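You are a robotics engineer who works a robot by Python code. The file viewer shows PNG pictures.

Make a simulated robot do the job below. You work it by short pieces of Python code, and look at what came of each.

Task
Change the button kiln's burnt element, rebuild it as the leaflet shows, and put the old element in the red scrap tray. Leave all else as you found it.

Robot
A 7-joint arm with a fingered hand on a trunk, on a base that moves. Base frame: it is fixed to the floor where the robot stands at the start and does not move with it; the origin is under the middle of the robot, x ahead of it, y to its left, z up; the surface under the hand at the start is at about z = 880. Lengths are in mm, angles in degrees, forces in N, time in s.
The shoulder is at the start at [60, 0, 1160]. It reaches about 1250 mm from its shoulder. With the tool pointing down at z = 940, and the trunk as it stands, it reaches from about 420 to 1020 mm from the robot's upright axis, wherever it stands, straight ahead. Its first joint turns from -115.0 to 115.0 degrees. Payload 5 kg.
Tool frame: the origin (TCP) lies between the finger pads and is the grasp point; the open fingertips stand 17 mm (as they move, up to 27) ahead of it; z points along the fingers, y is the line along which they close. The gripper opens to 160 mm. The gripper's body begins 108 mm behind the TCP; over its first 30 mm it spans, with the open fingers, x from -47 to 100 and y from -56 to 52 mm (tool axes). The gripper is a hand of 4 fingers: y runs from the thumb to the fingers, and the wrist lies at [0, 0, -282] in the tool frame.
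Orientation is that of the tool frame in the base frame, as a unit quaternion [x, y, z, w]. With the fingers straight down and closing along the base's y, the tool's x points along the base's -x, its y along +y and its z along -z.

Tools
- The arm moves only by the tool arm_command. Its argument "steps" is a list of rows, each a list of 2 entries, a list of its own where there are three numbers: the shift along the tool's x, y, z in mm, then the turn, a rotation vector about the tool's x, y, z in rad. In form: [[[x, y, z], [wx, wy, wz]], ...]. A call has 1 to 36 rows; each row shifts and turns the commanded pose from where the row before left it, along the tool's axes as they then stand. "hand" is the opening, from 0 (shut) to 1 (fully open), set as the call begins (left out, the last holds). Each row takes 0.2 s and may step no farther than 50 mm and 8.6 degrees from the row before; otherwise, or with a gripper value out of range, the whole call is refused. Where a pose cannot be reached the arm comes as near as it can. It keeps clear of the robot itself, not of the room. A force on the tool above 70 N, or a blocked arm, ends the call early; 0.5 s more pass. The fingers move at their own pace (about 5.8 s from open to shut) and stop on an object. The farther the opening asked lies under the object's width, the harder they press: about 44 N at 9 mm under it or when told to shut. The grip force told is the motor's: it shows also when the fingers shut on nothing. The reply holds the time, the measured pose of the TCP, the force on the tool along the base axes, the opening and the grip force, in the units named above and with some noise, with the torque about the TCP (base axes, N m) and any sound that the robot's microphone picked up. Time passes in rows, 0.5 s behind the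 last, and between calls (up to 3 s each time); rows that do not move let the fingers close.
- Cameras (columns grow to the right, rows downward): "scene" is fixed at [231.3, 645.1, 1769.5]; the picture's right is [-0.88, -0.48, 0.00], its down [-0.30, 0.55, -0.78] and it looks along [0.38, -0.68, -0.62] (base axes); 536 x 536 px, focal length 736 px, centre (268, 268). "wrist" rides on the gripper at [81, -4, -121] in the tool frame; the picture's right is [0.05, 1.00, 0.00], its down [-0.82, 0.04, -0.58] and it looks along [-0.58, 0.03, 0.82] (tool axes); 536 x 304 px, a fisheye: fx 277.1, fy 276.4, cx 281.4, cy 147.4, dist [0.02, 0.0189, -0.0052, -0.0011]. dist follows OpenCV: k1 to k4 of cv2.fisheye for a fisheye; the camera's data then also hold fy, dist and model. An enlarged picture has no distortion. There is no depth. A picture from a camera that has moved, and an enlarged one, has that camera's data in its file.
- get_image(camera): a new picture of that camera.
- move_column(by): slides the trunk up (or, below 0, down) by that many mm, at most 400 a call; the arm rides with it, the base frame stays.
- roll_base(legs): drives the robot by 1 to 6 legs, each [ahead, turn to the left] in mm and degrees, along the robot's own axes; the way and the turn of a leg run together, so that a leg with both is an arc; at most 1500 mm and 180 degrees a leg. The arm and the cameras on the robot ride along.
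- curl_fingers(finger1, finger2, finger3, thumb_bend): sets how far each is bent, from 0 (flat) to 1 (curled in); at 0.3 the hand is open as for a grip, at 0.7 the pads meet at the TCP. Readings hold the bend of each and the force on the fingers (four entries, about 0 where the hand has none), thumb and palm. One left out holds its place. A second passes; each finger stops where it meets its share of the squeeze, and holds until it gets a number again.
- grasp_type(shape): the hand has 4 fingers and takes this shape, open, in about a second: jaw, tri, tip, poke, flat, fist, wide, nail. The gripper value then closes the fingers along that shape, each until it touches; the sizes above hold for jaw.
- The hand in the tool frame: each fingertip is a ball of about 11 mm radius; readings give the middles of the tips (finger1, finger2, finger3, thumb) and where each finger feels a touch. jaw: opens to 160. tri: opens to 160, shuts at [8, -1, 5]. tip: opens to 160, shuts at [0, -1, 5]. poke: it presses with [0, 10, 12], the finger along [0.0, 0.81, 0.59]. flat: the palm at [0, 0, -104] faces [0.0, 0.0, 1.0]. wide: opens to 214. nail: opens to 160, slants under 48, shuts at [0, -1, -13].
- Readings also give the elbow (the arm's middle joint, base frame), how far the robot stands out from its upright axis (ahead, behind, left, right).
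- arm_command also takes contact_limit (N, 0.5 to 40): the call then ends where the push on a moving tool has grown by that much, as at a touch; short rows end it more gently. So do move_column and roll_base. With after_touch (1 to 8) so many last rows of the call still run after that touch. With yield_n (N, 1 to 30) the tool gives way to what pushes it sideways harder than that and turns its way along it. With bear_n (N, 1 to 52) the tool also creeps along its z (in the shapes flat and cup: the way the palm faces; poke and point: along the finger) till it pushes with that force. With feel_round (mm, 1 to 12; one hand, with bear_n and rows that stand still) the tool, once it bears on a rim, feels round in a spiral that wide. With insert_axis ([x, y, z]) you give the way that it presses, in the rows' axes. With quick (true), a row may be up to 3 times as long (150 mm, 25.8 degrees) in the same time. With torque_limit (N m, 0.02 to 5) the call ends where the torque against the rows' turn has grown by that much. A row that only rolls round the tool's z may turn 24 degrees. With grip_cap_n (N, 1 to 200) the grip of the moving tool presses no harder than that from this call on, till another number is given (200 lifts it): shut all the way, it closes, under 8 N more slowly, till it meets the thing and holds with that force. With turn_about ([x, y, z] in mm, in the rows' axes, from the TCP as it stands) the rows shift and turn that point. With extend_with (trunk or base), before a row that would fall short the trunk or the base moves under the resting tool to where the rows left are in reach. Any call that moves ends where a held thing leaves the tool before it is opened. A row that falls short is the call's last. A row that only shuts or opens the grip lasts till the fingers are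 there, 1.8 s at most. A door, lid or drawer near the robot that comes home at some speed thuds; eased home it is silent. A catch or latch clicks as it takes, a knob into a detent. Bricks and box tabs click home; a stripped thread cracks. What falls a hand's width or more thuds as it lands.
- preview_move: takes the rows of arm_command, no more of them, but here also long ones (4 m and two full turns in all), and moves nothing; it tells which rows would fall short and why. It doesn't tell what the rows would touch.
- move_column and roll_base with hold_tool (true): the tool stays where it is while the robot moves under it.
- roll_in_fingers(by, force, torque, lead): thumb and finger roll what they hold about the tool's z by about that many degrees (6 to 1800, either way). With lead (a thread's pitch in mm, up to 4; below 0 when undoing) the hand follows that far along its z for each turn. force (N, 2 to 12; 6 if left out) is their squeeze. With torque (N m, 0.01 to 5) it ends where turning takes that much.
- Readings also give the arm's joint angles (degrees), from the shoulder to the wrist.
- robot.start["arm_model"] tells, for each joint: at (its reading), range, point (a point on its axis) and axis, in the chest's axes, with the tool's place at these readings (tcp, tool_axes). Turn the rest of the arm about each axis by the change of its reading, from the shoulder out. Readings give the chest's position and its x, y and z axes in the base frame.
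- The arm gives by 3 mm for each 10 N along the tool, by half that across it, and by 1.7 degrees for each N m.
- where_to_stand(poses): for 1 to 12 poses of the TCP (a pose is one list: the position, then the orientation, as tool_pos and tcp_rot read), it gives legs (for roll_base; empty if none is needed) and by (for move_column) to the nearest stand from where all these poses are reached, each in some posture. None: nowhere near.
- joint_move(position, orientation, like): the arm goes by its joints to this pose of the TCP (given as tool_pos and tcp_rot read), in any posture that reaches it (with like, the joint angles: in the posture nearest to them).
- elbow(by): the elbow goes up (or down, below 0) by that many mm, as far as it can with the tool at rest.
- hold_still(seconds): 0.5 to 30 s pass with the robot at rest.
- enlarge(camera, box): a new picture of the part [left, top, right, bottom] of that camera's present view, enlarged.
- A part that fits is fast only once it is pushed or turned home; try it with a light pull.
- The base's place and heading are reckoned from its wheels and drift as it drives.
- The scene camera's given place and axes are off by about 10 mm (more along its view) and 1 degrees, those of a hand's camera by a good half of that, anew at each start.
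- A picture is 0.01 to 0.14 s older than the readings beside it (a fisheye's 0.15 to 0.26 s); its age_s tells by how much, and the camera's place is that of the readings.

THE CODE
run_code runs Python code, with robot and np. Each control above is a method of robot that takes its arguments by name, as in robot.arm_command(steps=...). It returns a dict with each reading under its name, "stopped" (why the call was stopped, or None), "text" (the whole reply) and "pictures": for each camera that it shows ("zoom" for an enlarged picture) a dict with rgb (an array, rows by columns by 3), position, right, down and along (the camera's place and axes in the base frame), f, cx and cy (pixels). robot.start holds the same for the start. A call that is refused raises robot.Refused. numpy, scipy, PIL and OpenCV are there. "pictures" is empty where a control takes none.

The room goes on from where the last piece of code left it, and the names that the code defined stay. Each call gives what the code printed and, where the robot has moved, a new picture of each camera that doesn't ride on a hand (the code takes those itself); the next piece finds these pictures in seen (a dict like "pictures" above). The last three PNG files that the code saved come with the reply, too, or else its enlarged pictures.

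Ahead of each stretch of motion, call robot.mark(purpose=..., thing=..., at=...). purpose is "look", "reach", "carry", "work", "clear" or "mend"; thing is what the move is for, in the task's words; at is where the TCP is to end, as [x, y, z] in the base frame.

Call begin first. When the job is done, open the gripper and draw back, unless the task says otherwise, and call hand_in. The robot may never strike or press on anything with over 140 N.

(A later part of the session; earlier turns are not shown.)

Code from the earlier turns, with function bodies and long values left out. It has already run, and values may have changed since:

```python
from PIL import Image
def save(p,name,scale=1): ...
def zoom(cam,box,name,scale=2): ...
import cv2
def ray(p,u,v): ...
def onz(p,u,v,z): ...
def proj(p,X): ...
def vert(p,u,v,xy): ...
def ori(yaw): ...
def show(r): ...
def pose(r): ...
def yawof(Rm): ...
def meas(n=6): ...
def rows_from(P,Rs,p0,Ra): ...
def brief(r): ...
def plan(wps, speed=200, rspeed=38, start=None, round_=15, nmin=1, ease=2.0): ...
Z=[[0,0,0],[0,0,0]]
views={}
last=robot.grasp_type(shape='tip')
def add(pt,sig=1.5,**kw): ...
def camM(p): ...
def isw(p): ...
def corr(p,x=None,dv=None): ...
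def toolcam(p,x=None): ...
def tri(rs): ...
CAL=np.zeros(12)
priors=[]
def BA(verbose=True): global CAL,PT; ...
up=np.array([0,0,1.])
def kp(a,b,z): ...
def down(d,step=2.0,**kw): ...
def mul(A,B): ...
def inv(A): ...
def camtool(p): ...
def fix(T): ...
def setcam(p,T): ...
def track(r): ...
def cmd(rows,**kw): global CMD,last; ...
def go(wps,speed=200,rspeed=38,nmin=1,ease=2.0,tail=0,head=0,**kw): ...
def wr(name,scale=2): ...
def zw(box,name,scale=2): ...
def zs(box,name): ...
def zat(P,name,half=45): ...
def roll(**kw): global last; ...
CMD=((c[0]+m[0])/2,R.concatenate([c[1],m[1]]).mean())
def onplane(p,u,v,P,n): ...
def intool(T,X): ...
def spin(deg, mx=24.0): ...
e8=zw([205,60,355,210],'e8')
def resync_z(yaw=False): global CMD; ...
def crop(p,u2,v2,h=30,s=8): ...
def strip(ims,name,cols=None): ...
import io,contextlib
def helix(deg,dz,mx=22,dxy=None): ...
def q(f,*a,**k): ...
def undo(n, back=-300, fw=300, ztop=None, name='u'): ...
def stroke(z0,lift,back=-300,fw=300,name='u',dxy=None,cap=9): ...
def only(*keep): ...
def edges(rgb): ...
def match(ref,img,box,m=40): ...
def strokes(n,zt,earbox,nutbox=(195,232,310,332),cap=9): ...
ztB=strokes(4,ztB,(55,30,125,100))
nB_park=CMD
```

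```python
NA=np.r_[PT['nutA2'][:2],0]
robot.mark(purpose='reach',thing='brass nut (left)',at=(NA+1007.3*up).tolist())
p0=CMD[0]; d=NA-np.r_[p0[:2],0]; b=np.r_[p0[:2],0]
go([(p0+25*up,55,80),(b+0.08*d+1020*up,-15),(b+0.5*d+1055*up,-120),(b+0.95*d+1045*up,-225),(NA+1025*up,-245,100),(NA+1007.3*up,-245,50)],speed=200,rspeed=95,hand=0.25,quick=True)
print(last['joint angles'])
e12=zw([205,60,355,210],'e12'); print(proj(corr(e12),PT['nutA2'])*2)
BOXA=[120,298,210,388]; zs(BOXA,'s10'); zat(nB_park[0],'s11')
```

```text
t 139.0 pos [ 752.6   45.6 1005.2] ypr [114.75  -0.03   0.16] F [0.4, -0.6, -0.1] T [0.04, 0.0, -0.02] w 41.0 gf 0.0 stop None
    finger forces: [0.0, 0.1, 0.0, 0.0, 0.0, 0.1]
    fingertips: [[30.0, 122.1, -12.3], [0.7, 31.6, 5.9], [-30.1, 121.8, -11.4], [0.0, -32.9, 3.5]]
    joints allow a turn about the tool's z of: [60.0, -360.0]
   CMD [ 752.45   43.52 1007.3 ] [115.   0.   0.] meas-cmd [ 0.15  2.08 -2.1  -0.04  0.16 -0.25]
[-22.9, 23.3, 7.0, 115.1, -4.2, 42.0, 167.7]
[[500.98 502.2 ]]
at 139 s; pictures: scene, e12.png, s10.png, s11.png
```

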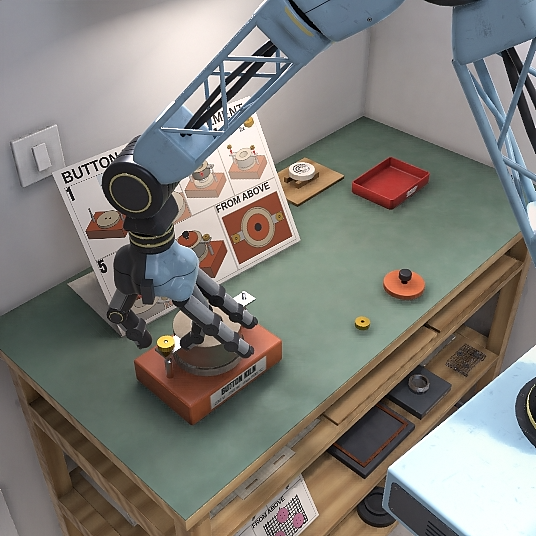

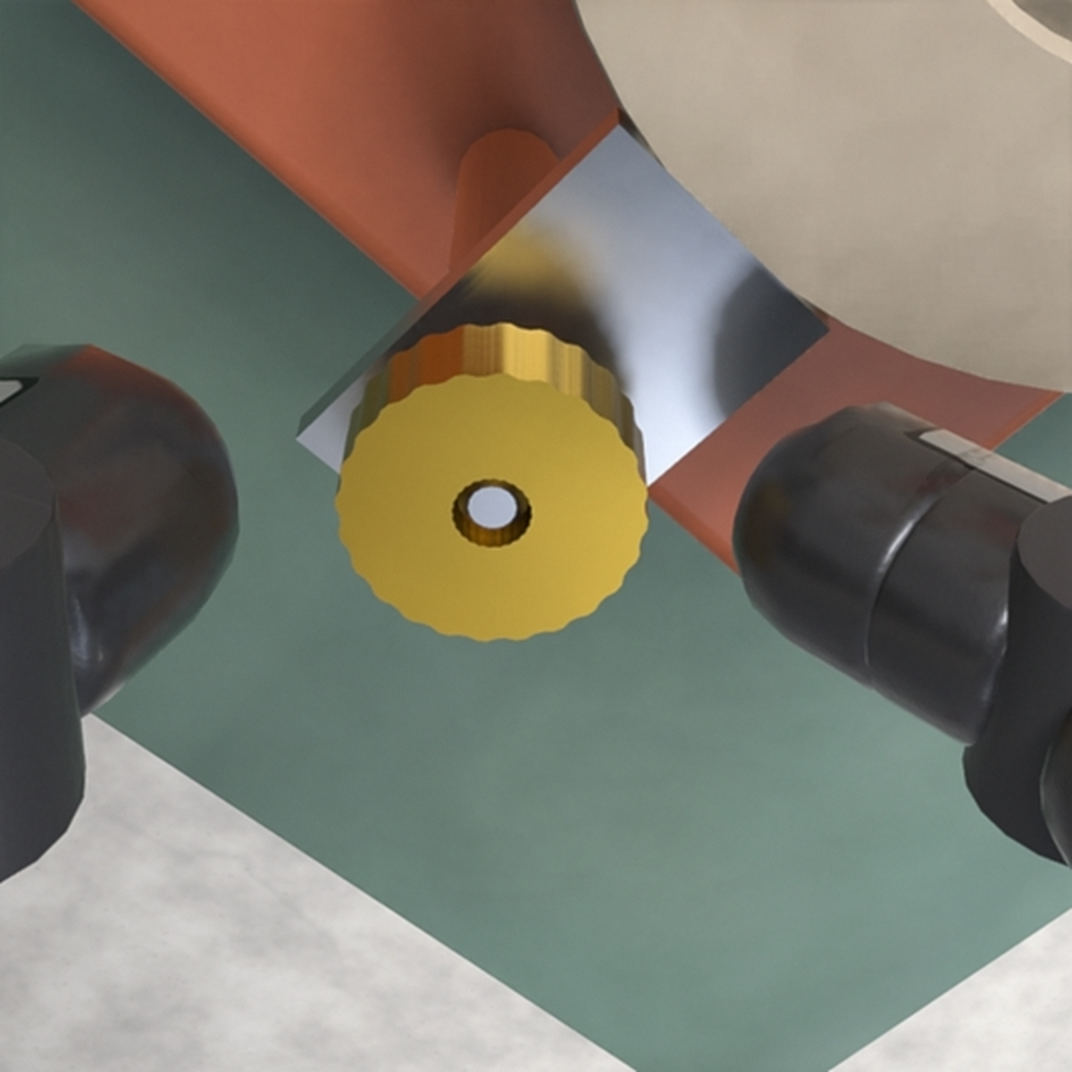

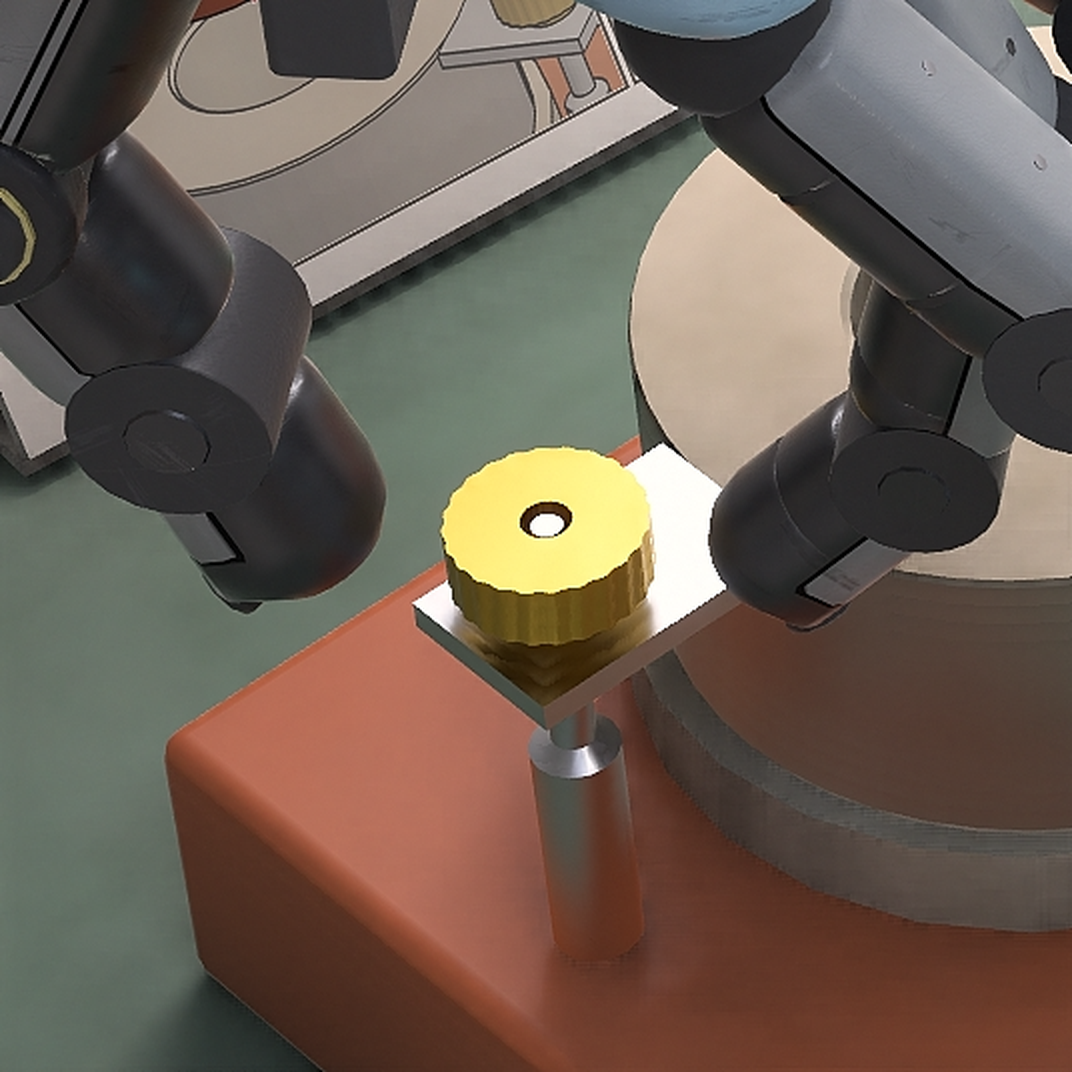

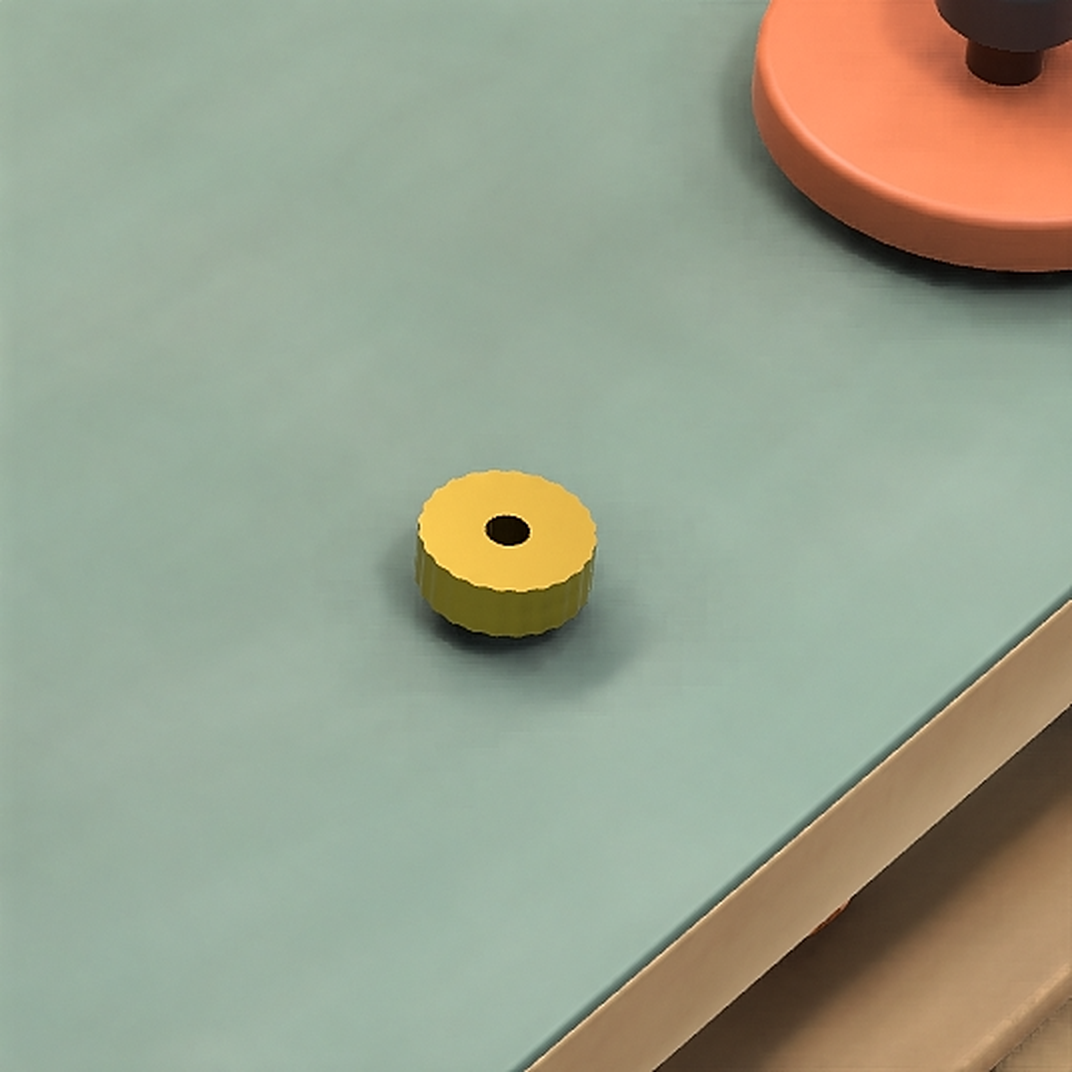

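```python
def caps(T,p,L):
    return [intool(T,onplane(corr(p),uv[0]/2,uv[1]/2,T[0]+T[1].apply([xx,0,0]),T[1].apply([1,0,0]))) for uv,xx in L]
print(caps(e8['cmd'],views['s6'],[((242,528),-14),((927,420),-12)]))
for dz in (0,-1,-2,-3):
    T=(CMD[0]+dz*up,CMD[1]); p=dict(e12); setcam(p,T)
    X=onz(corr(p),492/2,513/2,PT['nutA2'][2]); T=(T[0]+PT['nutA2']-X,T[1])
    print(dz,T[0]-CMD[0],caps(T,views['s10'],[((166,441),-14),((913,493),-12)]))
print(e12['rawpos']-e12['position'])
print(onz(corr(views['s10']),546/2,520/2,1002.01),onz(corr(views['s6']),554/2,551/2,1002.85))
```

```text
[array([-14.  , -44.58, -21.01]), array([-12.  ,  48.61, -15.63])]
0 [-0.17 -1.29  0.  ] [array([-14.  , -42.98, -17.98]), array([-12.  ,  47.9 , -12.69])]
-1 [-0.43 -0.73 -1.  ] [array([-14.  , -42.77, -19.58]), array([-12.  ,  48.03, -14.3 ])]
-2 [-0.69 -0.18 -2.  ] [array([-14.  , -42.57, -21.18]), array([-12.  ,  48.16, -15.9 ])]
-3 [-0.95  0.38 -3.  ] [array([-14.  , -42.36, -22.78]), array([-12.  ,  48.29, -17.5 ])]
[-0.7  0.9 -1.2]
[ 752.54   43.71 1002.01] [ 709.49 -108.99 1002.85]
at 139 s; pictures: none, as the robot has not moved
```

```python
CMD=(CMD[0]+np.array([-0.3,0,-1.5]),CMD[1])
robot.mark(purpose='work',thing='brass nut (left)',at=(NA+1008*up).tolist())
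rows=rows_from([NA+1007.3*up],[CMD[1]],*CMD)+[Z]*3
q(cmd,rows,hand=0.1,grip_cap_n=13); print(last['touch'],last['finger forces'])
zw([240,95,310,165],'u0')
rows=[[[0,0,0],[0,0,-np.radians(a)]] for a in (3,5,7)]+helix(285,0.8,19)+[Z,Z]
q(cmd,rows,quick=True,contact_limit=7); print(last.get('touch'),last['finger forces'])
zw([240,95,310,165],'u1')
strip([Image.fromarray(views[k]['rgb']) for k in ('u0','u1')],'strokes.png',2); only()
```

```text
t 140.2 z 1007.3 yaw 115 e [-0.55  1.58  0.7 ] F [-0.52, -0.29, 0.74] Tz 0.03 w 22.5 gf 13.3 stop None []
[None, [-0.5, 11.9, 9.0], None, [1.3, -12.6, 8.2]] [0.1, 5.3, 0.1, 0.1, 3.7, 0.1]
t 141.3 z 1012.2 yaw 118 e [-0.95 -0.02 -0.02] F [-3.1, -1.2, 6.3] Tz -0.01 w 19.1 gf 9.6 stop stopped in row 3: the force on the tool changed by as much as was asked; the commanded pose now lies on the row's line, as far along as the tool got []
[None, [-0.4, 11.5, 11.7], None, [0.1, -13.9, 11.6]] [0.0, 6.6, 0.0, 0.1, 2.3, 0.0]
at 141 s; pictures: scene, strokes.png
```

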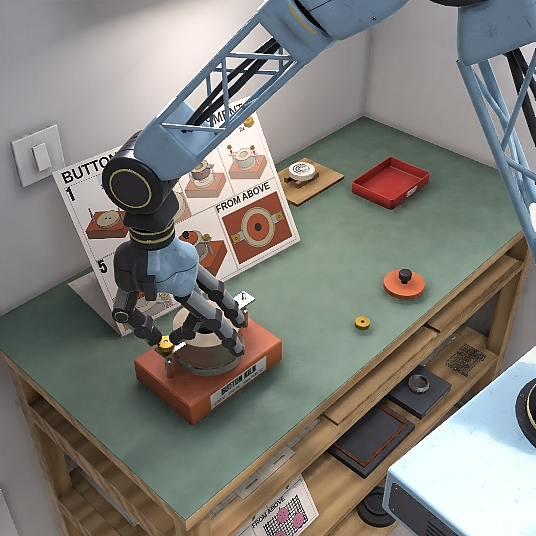

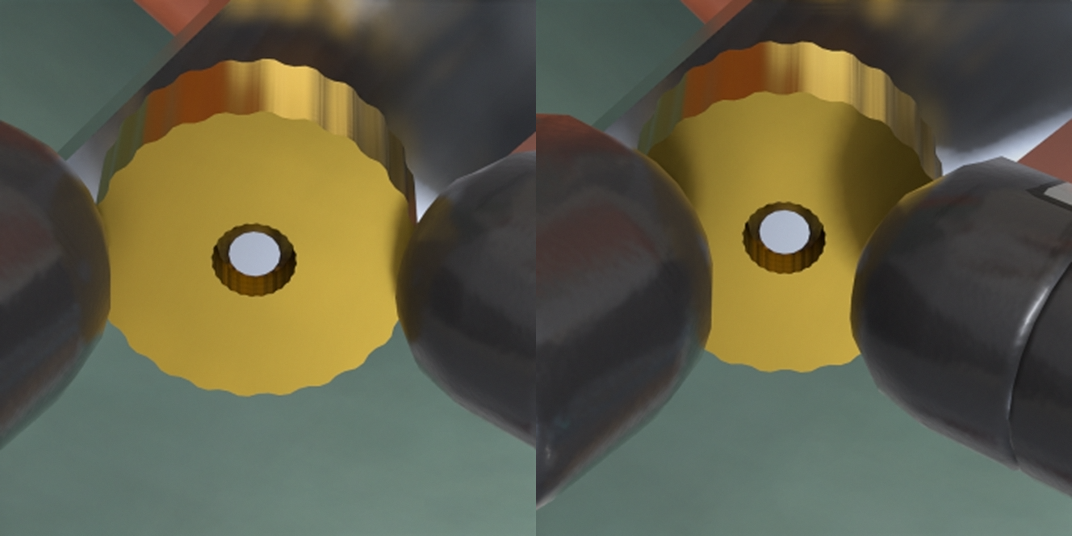

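```python
CMD=(np.r_[CMD[0][:2],1007.3],CMD[1])
priors.append(lambda D:(D['nutA'][2]-1000.0)/0.2)
with contextlib.redirect_stdout(io.StringIO()): sol=BA()
print(CAL,PT['nutA2'],PT['nutB2'],PT['eA1'],PT['bc'],PT['board'],sol.cost)
robot.mark(purpose='mend',thing='brass nut (left)',at=(NA+1004.8*up).tolist())
q(cmd,[Z]+rows_from([NA+1004.8*up],[CMD[1]],*CMD),hand=0.21)
zw([240,95,310,165],'u0')
q(cmd,[Z,Z,Z],hand=0.1,grip_cap_n=12); print(last['touch'],last['finger forces'])
zw([240,95,310,165],'u1')
strip([Image.fromarray(views[k]['rgb']) for k in ('u0','u1')],'strokes.png',2); only(); zs(BOXA,'s12')
```

```text
[-4.67  5.52 -0.69 -0.05 -0.59  0.14  3.09  3.57 -4.67  0.35  0.22 -0.62] [ 752.5    43.75 1000.06] [ 709.58 -109.18 1000.94] [734.14  20.43 986.28] [ 642.58 -110.78  926.45] [ 784.22 -675.88  887.47] 15.895811653360475
t 143.7 z 1004.8 yaw 118 e [0.15 1.08 3.5 ] F [-0.5, -0.5, -0.3] Tz -0.02 w 35.9 gf 0.1 stop None []
t 145.6 z 1004.8 yaw 118 e [0.15 0.98 3.3 ] F [0.1, 0.11, 0.86] Tz 0.0 w 22.1 gf 4.9 stop None []
[None, [0.7, 12.1, 8.2], None, [0.3, -13.5, 8.3]] [0.0, 7.4, 0.0, 0.1, 7.6, 0.0]
at 146 s; pictures: scene, strokes.png, s12.png
```

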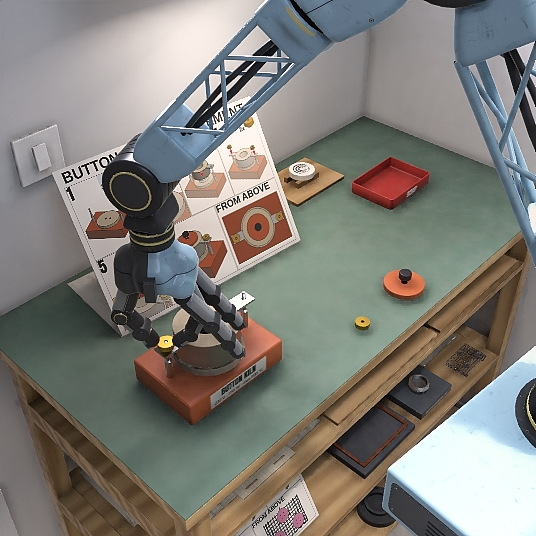

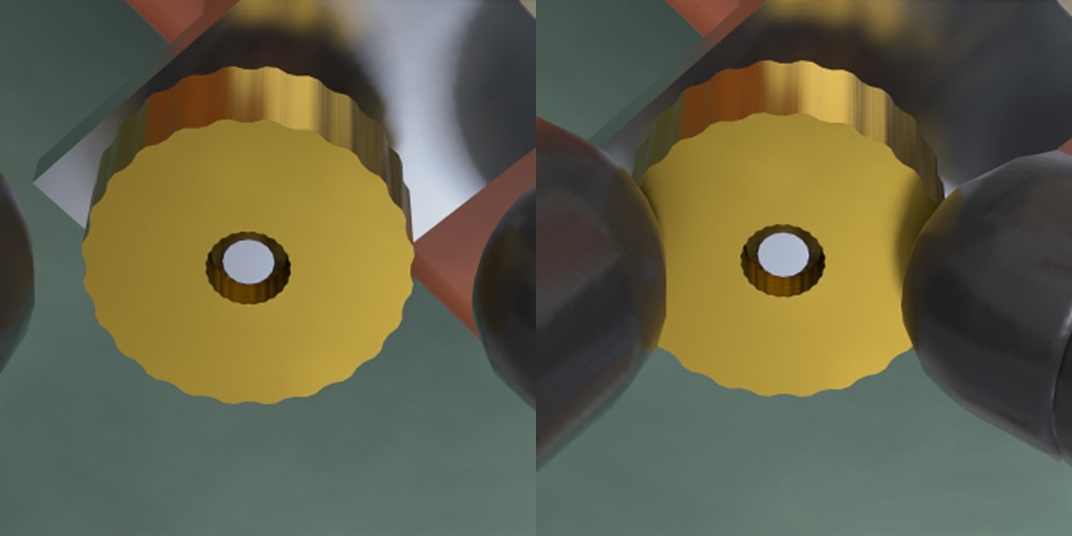

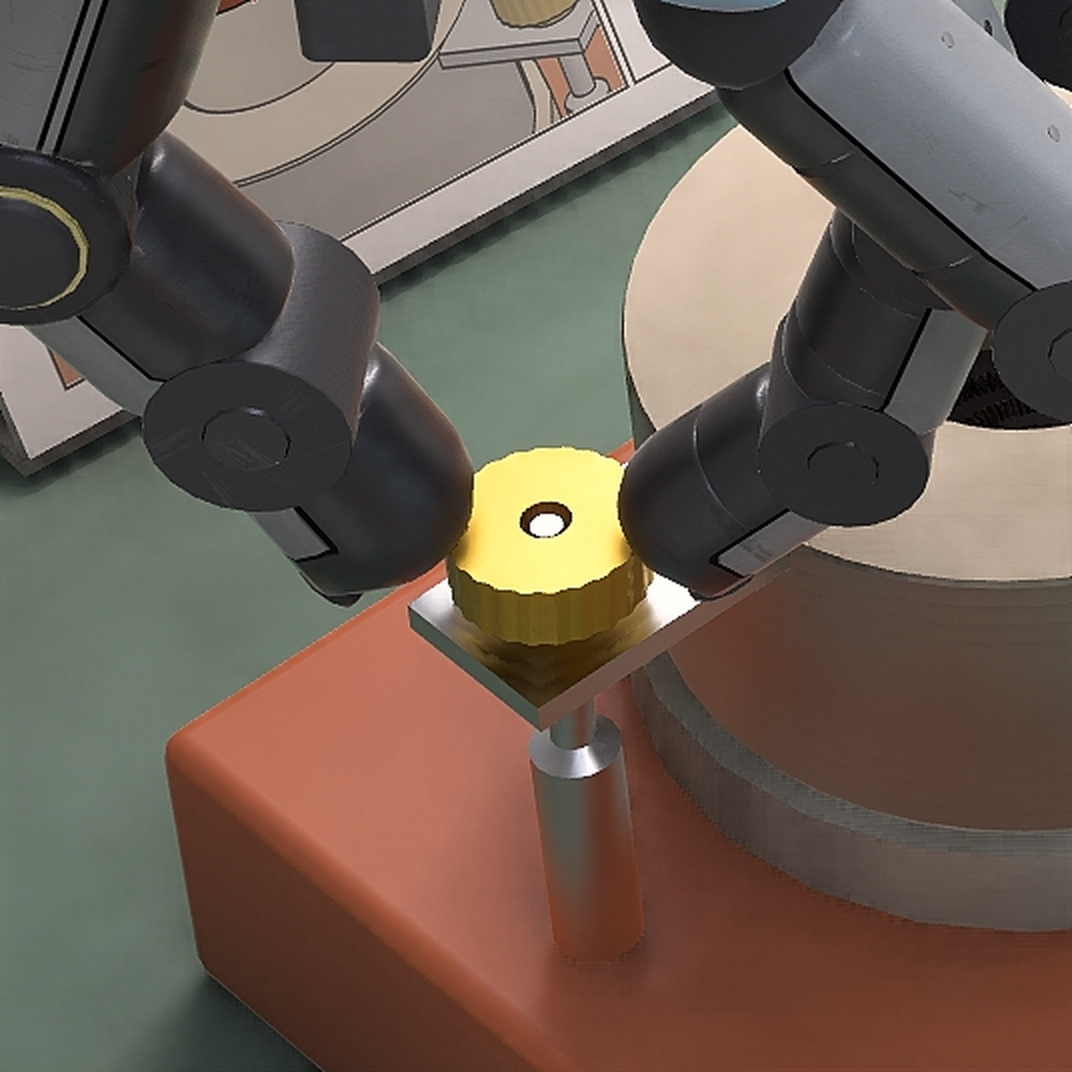

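```python
def nut_in_tool(p,u,v,x=0.0):
    o,d=ray(toolcam(p),u,v); return o+d*(x-o[0])/d[0]
print(nut_in_tool(e12,492/2,513/2),nut_in_tool(views['u0'],248.5,268),nut_in_tool(views['u1'],247,261),views['u0']['rawpos']-views['u0']['position'],views['u1']['rawpos']-views['u1']['position'])
CMD=(CMD[0]+np.array([-0.2,0.5,2.7]),CMD[1])
q(cmd,[Z]+rows_from([NA+1004.6*up],[CMD[1]],*CMD),hand=0.2)
p=zw([240,95,310,165],'u0'); print(p['rawpos']-p['position'])
```

```text
[ 0.   -0.64  5.03] [ 0.   -1.37  5.78] [ 0.   -1.52  6.81] [-0.34 -0.72  2.6 ] [-1.54  1.48  4.  ]
t 147.4 z 1004.6 yaw 118 e [1.65 1.08 0.6 ] F [0.4, 0.2, 0.3] Tz -0.01 w 31.2 gf 0.0 stop None []
[-0.24 -0.02 -0.1 ]
at 147 s; pictures: scene, u0.png
```

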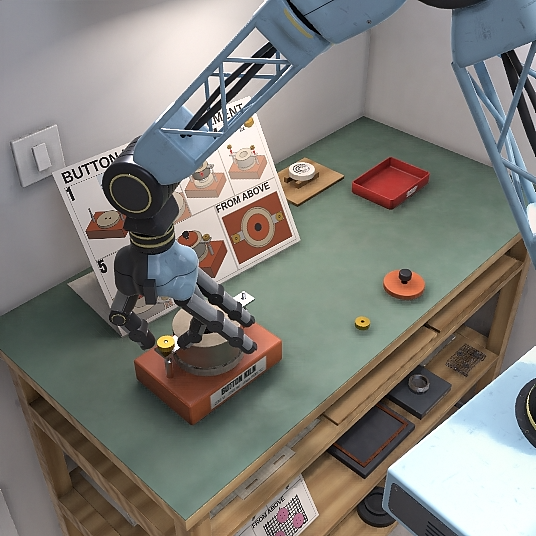

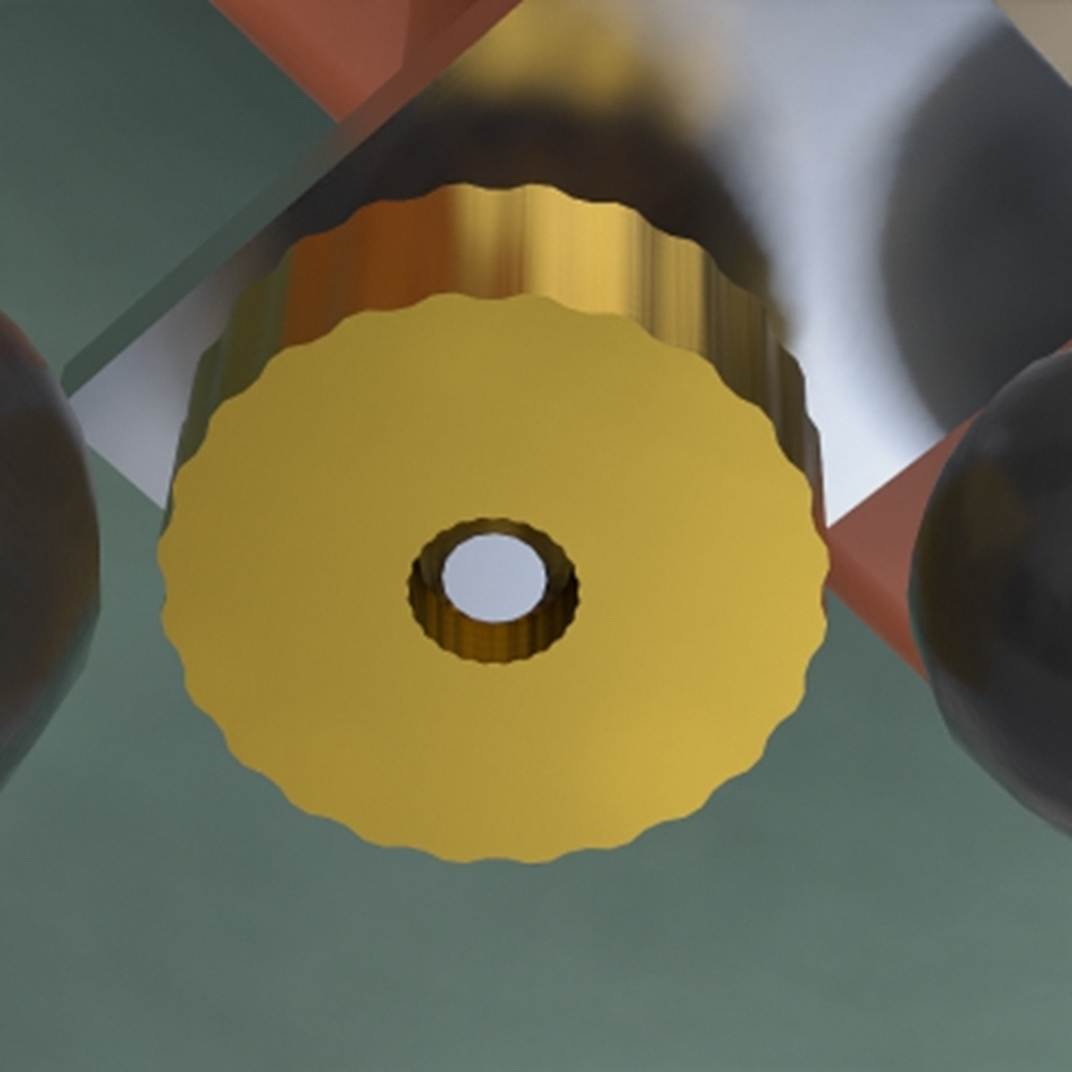

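```python
priors.pop()
with contextlib.redirect_stdout(io.StringIO()): sol=BA()
robot.mark(purpose='work',thing='brass nut (left)',at=(NA+1006*up).tolist())
rows=[Z,Z]+[[[0,0,0],[0,0,-np.radians(a)]] for a in (3,5,7)]+helix(282,0.9,19)+[Z,Z]
q(cmd,rows,quick=True,contact_limit=8,hand=0.1,grip_cap_n=12); print(last.get('touch'),last['finger forces'])
zw([240,95,310,165],'u1')
strip([Image.fromarray(views[k]['rgb']) for k in ('u0','u1')],'strokes.png',2); only()
```

```text
t 152.7 z 1005.5 yaw 55 e [0.95 1.08 0.1 ] F [0.29, 1.56, 0.1] Tz -0.01 w 21.7 gf 11.9 stop None []
[None, [-0.2, 13.3, 6.0], None, [0.4, -12.7, 5.1]] [0.0, 11.2, 0.1, 0.0, 9.8, 0.0]
at 153 s; pictures: scene, strokes.png
```

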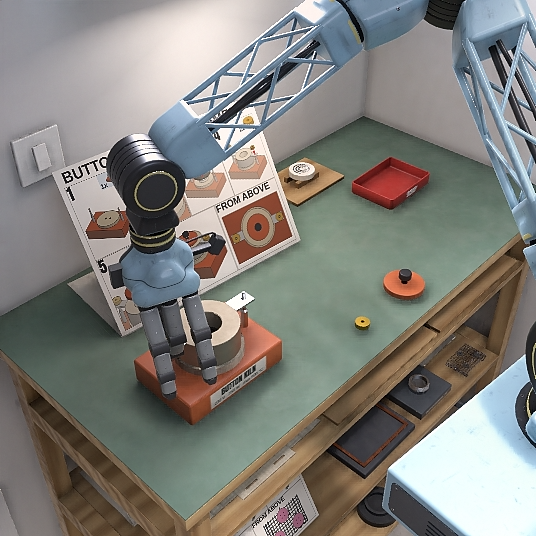

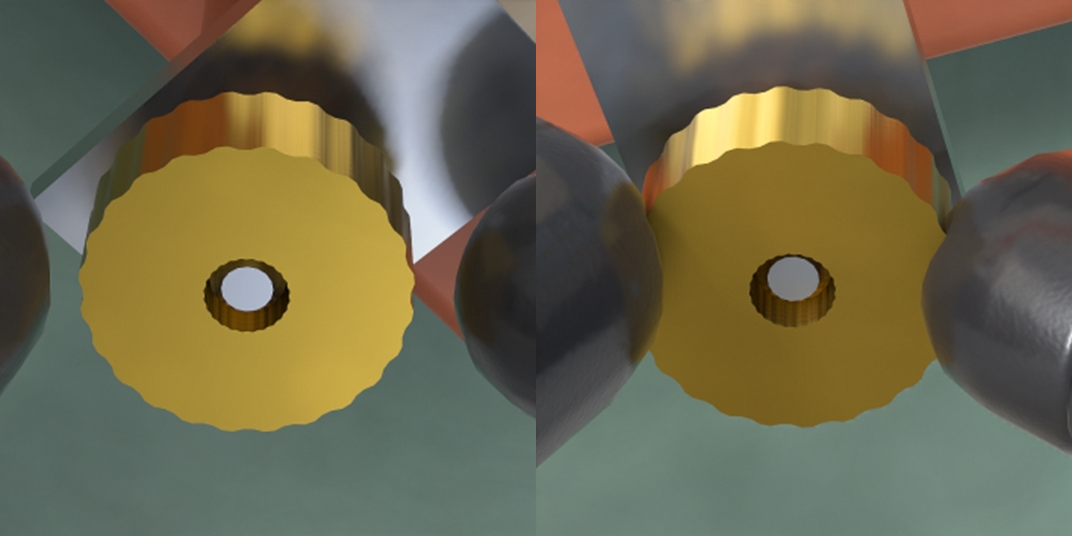

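```python
ztA=1002.85; ims=[]
for i in range(4):
    ims+=stroke(ztA+2.0,0.87 if i<3 else 1.6,back=-298 if i==0 else -315,fw=315,dxy=[-0.2,-0.4] if i==0 else None,cap=9)[1:]; ztA+=0.875
    F=last['mean force']; print(last.get('touch'))
    if last['stopped'] or np.linalg.norm(F)>5: break
strip(ims,'strokes.png',2); only()
```

```text
t 157.3 z 1004.8 yaw 117 e [1.05 0.88 1.95] F [-0.7, -0.5, 0.3] Tz 0.04 w 33.5 gf 0.0 stop None []
t 162.2 z 1005.7 yaw 72 e [1.45 0.38 2.88] F [0.67, 2.07, 0.15] Tz -0.05 w 21.3 gf 8.8 stop None []
     tips [-0.2, 20.7, 6.3] [0.4, -21.6, 3.8] [0.0, 8.1, 0.0, 0.0, 7.6, 0.0]
[None, [0.8, 13.5, 7.1], None, [-0.8, -11.8, 6.3]]
t 166.9 z 1005.7 yaw 117 e [1.25 2.08 2.68] F [0.1, -1.3, 0.2] Tz -0.01 w 33.6 gf 0.0 stop None []
t 171.8 z 1006.6 yaw 72 e [1.95 0.08 2.5 ] F [-0.43, 2.39, -0.3] Tz -0.02 w 20.6 gf 9.2 stop None []
     tips [0.2, 21.1, 5.3] [0.0, -22.5, 3.7] [0.0, 8.4, 0.1, 0.0, 7.0, 0.0]
[None, [-0.1, 12.9, 7.1], None, [0.0, -12.5, 6.5]]
t 176.6 z 1006.6 yaw 117 e [-0.35  1.48  3.5 ] F [-0.4, -0.5, 0.1] Tz -0.01 w 34.2 gf 0.0 stop None []
t 181.6 z 1007.5 yaw 72 e [0.35 1.38 5.43] F [-0.83, 1.28, 3.5] Tz 0.0 w 20.6 gf 4.9 stop None []
     tips [-1.0, 19.2, 6.4] [-0.2, -21.0, 4.0] [0.1, 5.4, 0.0, 0.1, 4.4, 0.1]
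[None, [-0.1, 12.5, 8.9], None, [0.2, -13.0, 8.8]]
t 186.4 z 1007.5 yaw 117 e [1.55 1.58 2.73] F [-0.5, 0.2, -0.4] Tz -0.02 w 34.9 gf 0.2 stop None []
t 191.3 z 1009.1 yaw 72 e [-0.85  1.18  5.72] F [-1.77, 1.18, 1.93] Tz -0.01 w 18.8 gf 5.3 stop None []
     tips [-0.5, 19.1, 6.6] [-0.5, -21.8, 4.0] [0.0, 4.4, 0.0, 0.0, 2.7, 0.0]
[None, [-0.2, 12.0, 10.3], None, [0.1, -12.9, 9.1]]
at 191 s; pictures: scene, strokes.png
```

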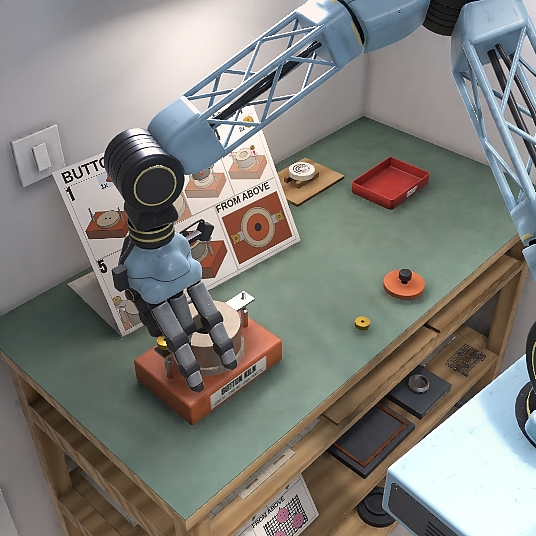

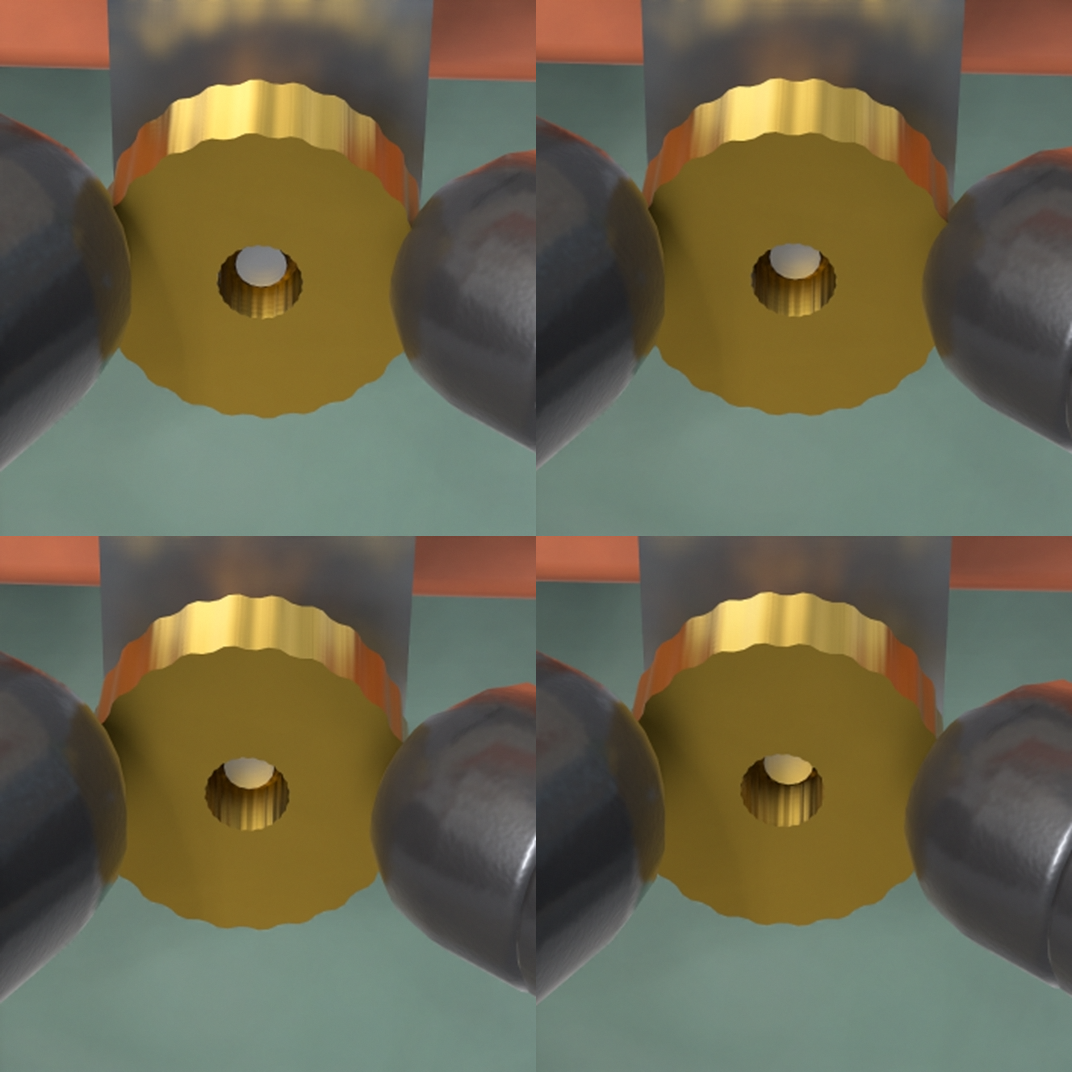

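```python
def blend(gz=0.7,gxy=0.35):
    global CMD
    c=camtool(robot.get_image(camera='wrist')['pictures']['wrist'])
    e=(c[0]+np.array(last['tool_pos']))/2-CMD[0]
    CMD=(CMD[0]+e*[gxy,gxy,gz],CMD[1]); print('   blend e',e,'cam-meas',c[0]-last['tool_pos'])
CMD=(CMD[0]+np.array([0.4,0.7,3.0]),CMD[1])
q(cmd,[Z]+helix(-270,1006.5-CMD[0][2],24,NA[:2]+[0.2,0.3]-CMD[0][:2]),hand=0.21,quick=True); blend()
p=zw([240,95,310,165],'u0'); zs(BOXA,'s13'); print(CMD[0])
```

```text
t 195.6 z 1006.5 yaw 162 e [ 0.95  0.88 -0.2 ] F [0.8, 0.8, -0.5] Tz 0.0 w 35.7 gf 0.1 stop None []
   blend e [ 0.74  0.64 -0.28] cam-meas [-0.42 -0.48 -0.15]
[ 752.91   44.04 1006.31]
at 196 s; pictures: scene, u0.png, s13.png
```

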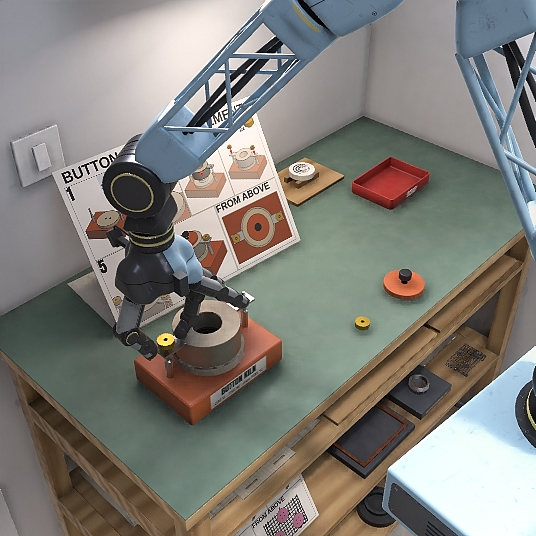

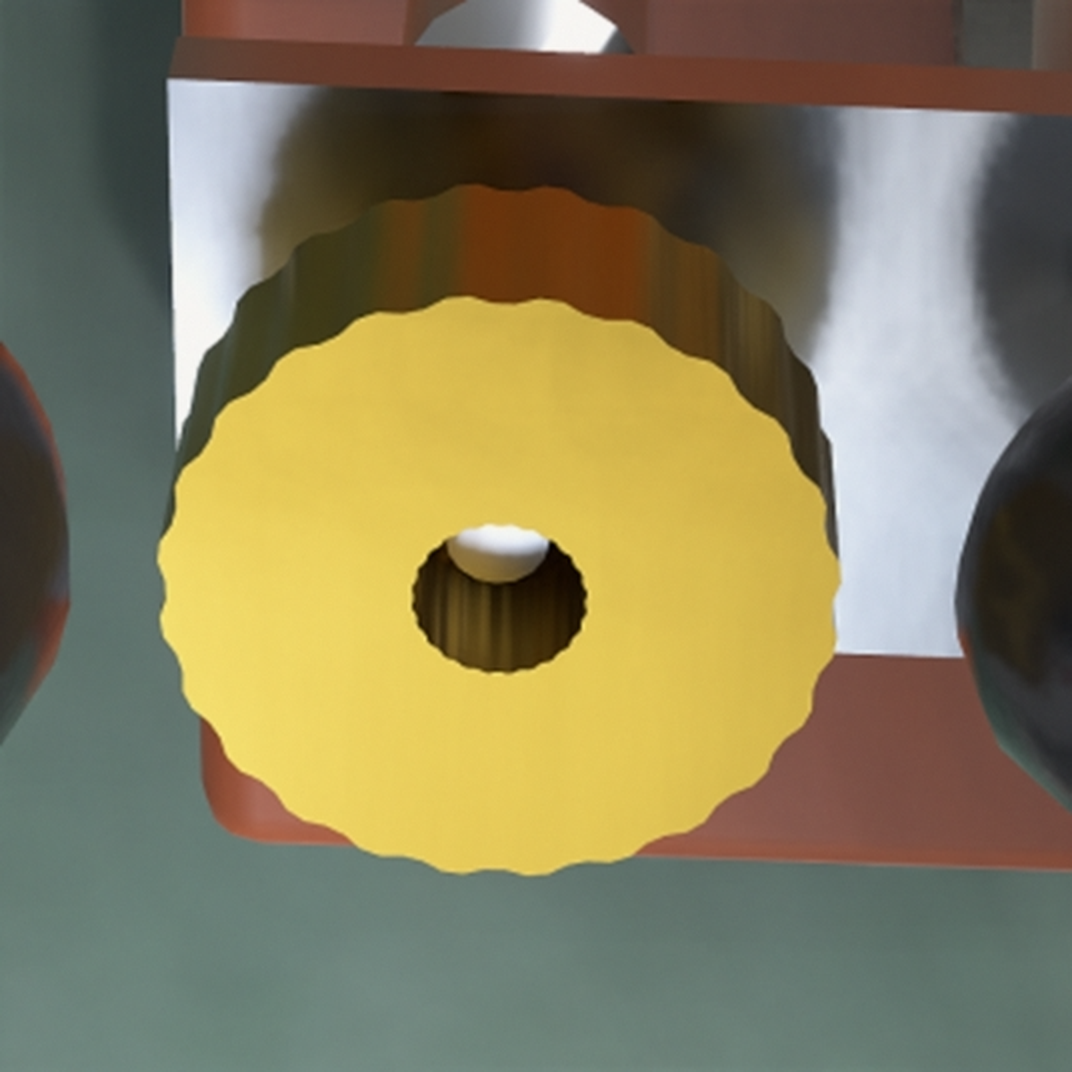

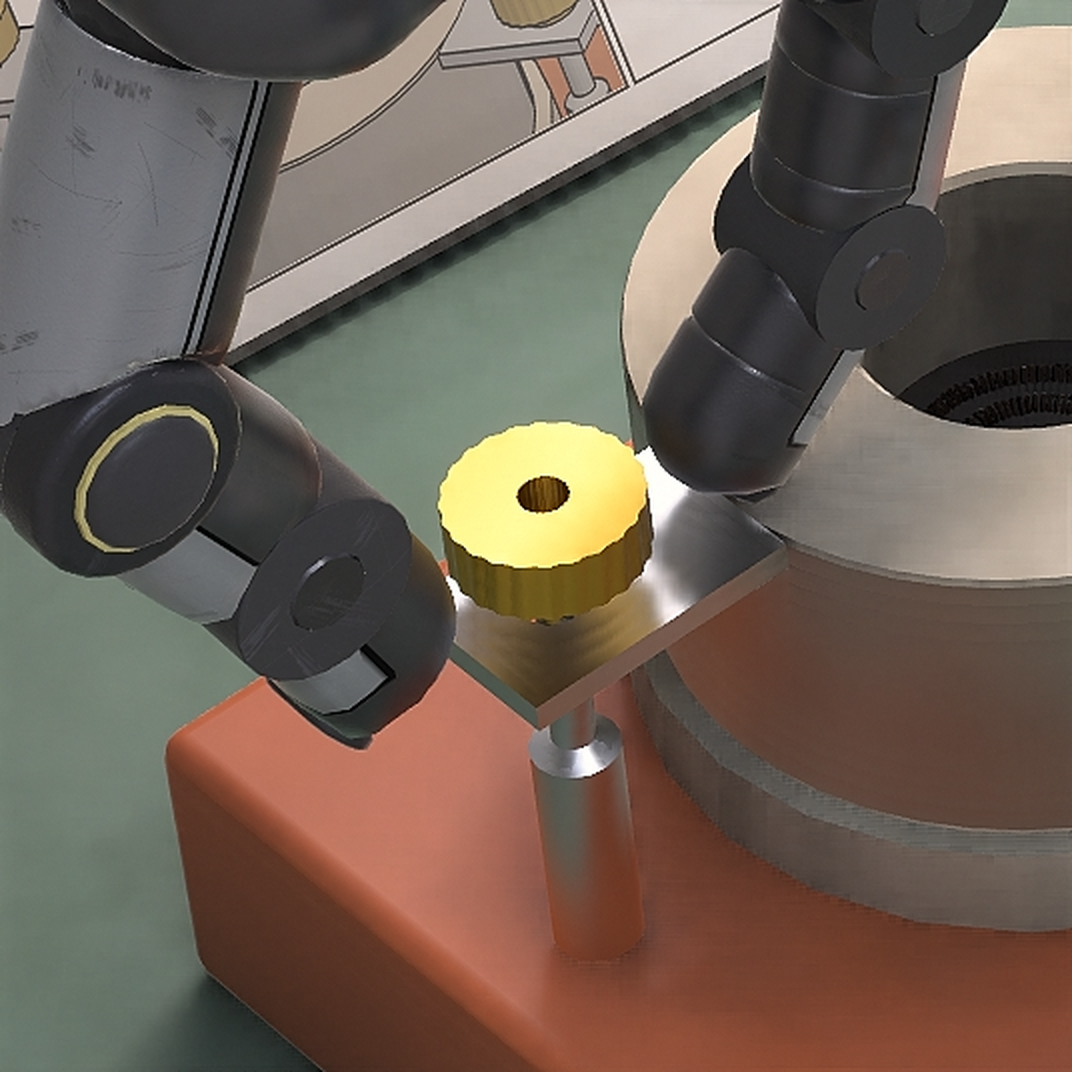

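```python
q(cmd,[Z]+helix(253,2.0,21)+[Z,Z],hand=0.1,grip_cap_n=9,quick=True); print(last.get('touch'))
zw([240,95,310,165],'u1')
strip([Image.fromarray(views[k]['rgb']) for k in ('u0','u1')],'strokes.png',2); only()
```

```text
t 200.0 z 1008.3 yaw 55 e [-0.21  1.26 -0.21] F [-0.15, 0.01, -0.61] Tz -0.02 w 22.8 gf 9.1 stop None []
[None, [0.5, 13.1, 6.0], None, [-0.2, -11.3, 4.0]]
at 200 s; pictures: scene, strokes.png
```

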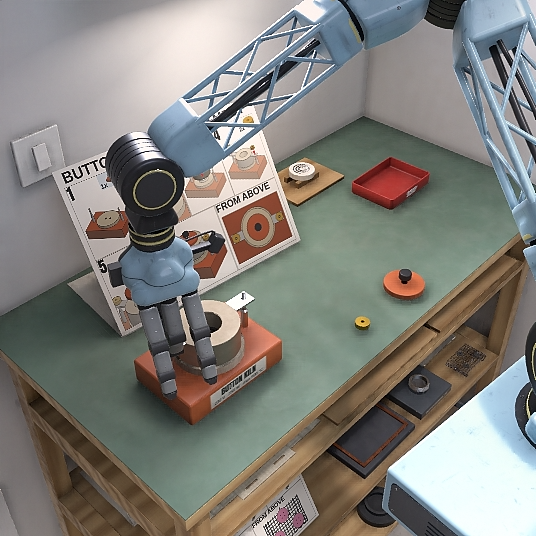

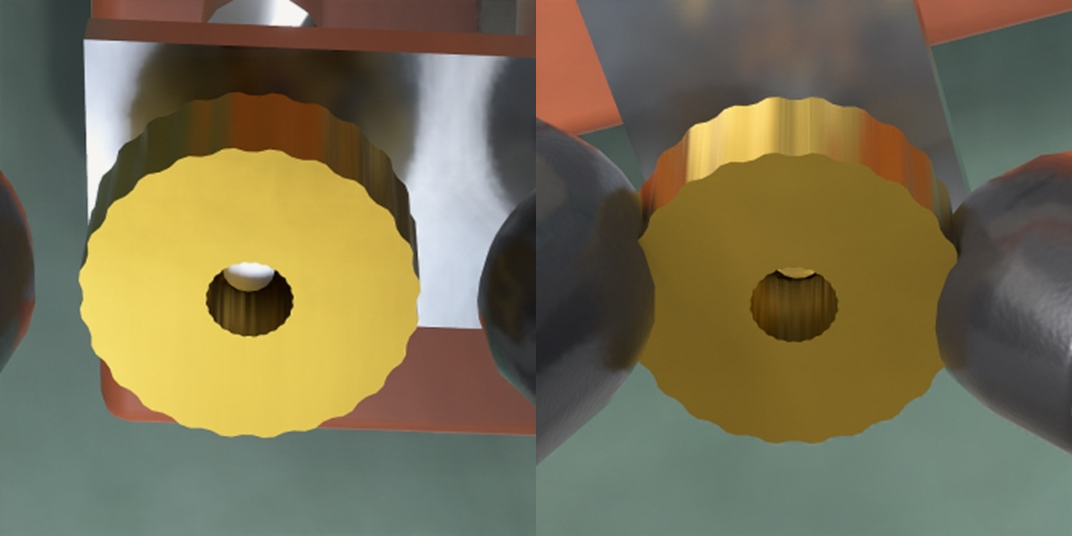

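```python
offA=CMD; refA=views['u1']
nA_park=kp(-195,-125,899)
robot.mark(purpose='carry',thing='brass nut (left)',at=nA_park.tolist())
down(-12,4,contact_limit=4)
if not last['stopped'] and last['grip_width']>18:
    p0=CMD[0]
    go([(p0+20*up,55,120),(kp(-130,-110,1025),-80),(nA_park+40*up,-105.7),(nA_park+7*up,-105.7,80)],speed=180,rspeed=80,quick=True)
    blend()
    down(13,1.5,contact_limit=1.5)
zw([205,60,355,210],'e13'); zat(CMD[0],'s14')
```

```text
t 201.0 pos [ 752.5   43.3 1021.4] ypr [54.77  0.21 -0.15] F [-0.7, 0.3, 0.4] T [-0.02, 0.02, -0.01] w 22.8 gf 8.6 stop None
    finger forces: [0.0, 7.9, 0.1, 0.0, 7.7, 0.0]
    fingertips: [[30.0, 97.7, 5.1], [0.6, 21.5, 5.9], [-30.2, 98.8, 2.8], [0.3, -23.1, 3.8]]
    touch: [-, [-0.3, 13.3, 6.3], -, [-0.8, -12.5, 4.0]]
    joints allow a turn about the tool's z of: [360.0, -90.0]
   CMD [ 752.91   44.04 1020.31] [54.78  0.    0.  ] meas-cmd [-0.41 -0.74  1.09 -0.26 -0.   -0.01]
t 204.9 pos [ 564.3 -192.2  906.7] ypr [-105.27   -0.11   -0.23] F [-1.1, -0.4, 0.1] T [-0.01, 0.0, -0.01] w 22.8 gf 9.1 stop None
    finger forces: [0.1, 7.6, 0.0, 0.1, 7.6, 0.0]
    fingertips: [[30.0, 97.7, 5.1], [0.6, 21.5, 5.9], [-30.2, 98.8, 2.8], [0.3, -23.1, 3.8]]
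    touch: [-, [-0.2, 13.2, 6.4], -, [-0.5, -12.2, 4.0]]
    joints allow a turn about the tool's z of: [240.0, -240.0]
   CMD [ 563.11 -190.54  906.  ] [-105.7    0.     0. ] meas-cmd [ 1.19 -1.66  0.7  -0.05  0.25  0.43]
   blend e [ 0.69 -0.17  0.9 ] cam-meas [-1.    2.99  0.4 ]
t 207.2 pos [ 563.9 -190.   897.2] ypr [-105.27   -0.11   -0.23] F [-1.0, 0.3, 0.9] T [0.0, 0.02, 0.01] w 22.7 gf 9.5 stop stopped in row 9: the force on the tool changed by as much as was asked; the commanded pose now lies on the row's line, as far along as the tool got
    finger forces: [0.0, 8.2, 0.0, 0.0, 9.2, 0.0]
    fingertips: [[30.0, 97.7, 5.1], [0.6, 21.5, 5.9], [-30.2, 98.8, 2.8], [-0.3, -22.3, 3.2]]
    touch: [-, [-0.3, 12.7, 6.0], -, [1.2, -14.6, 5.7]]
    joints allow a turn about the tool's z of: [240.0, -240.0]
    stopped in row 9: the force on the tool changed by as much as was asked; the commanded pose now lies on the row's line, as far along as the tool got
   cam-cmd [-0.48 -0.73  0.24]
   CMD [ 563.35 -190.6   897.44] [-105.7    0.     0. ] meas-cmd [ 0.55  0.6  -0.24 -0.05  0.25  0.43]
at 207 s; pictures: scene, e13.png, s14.png
```

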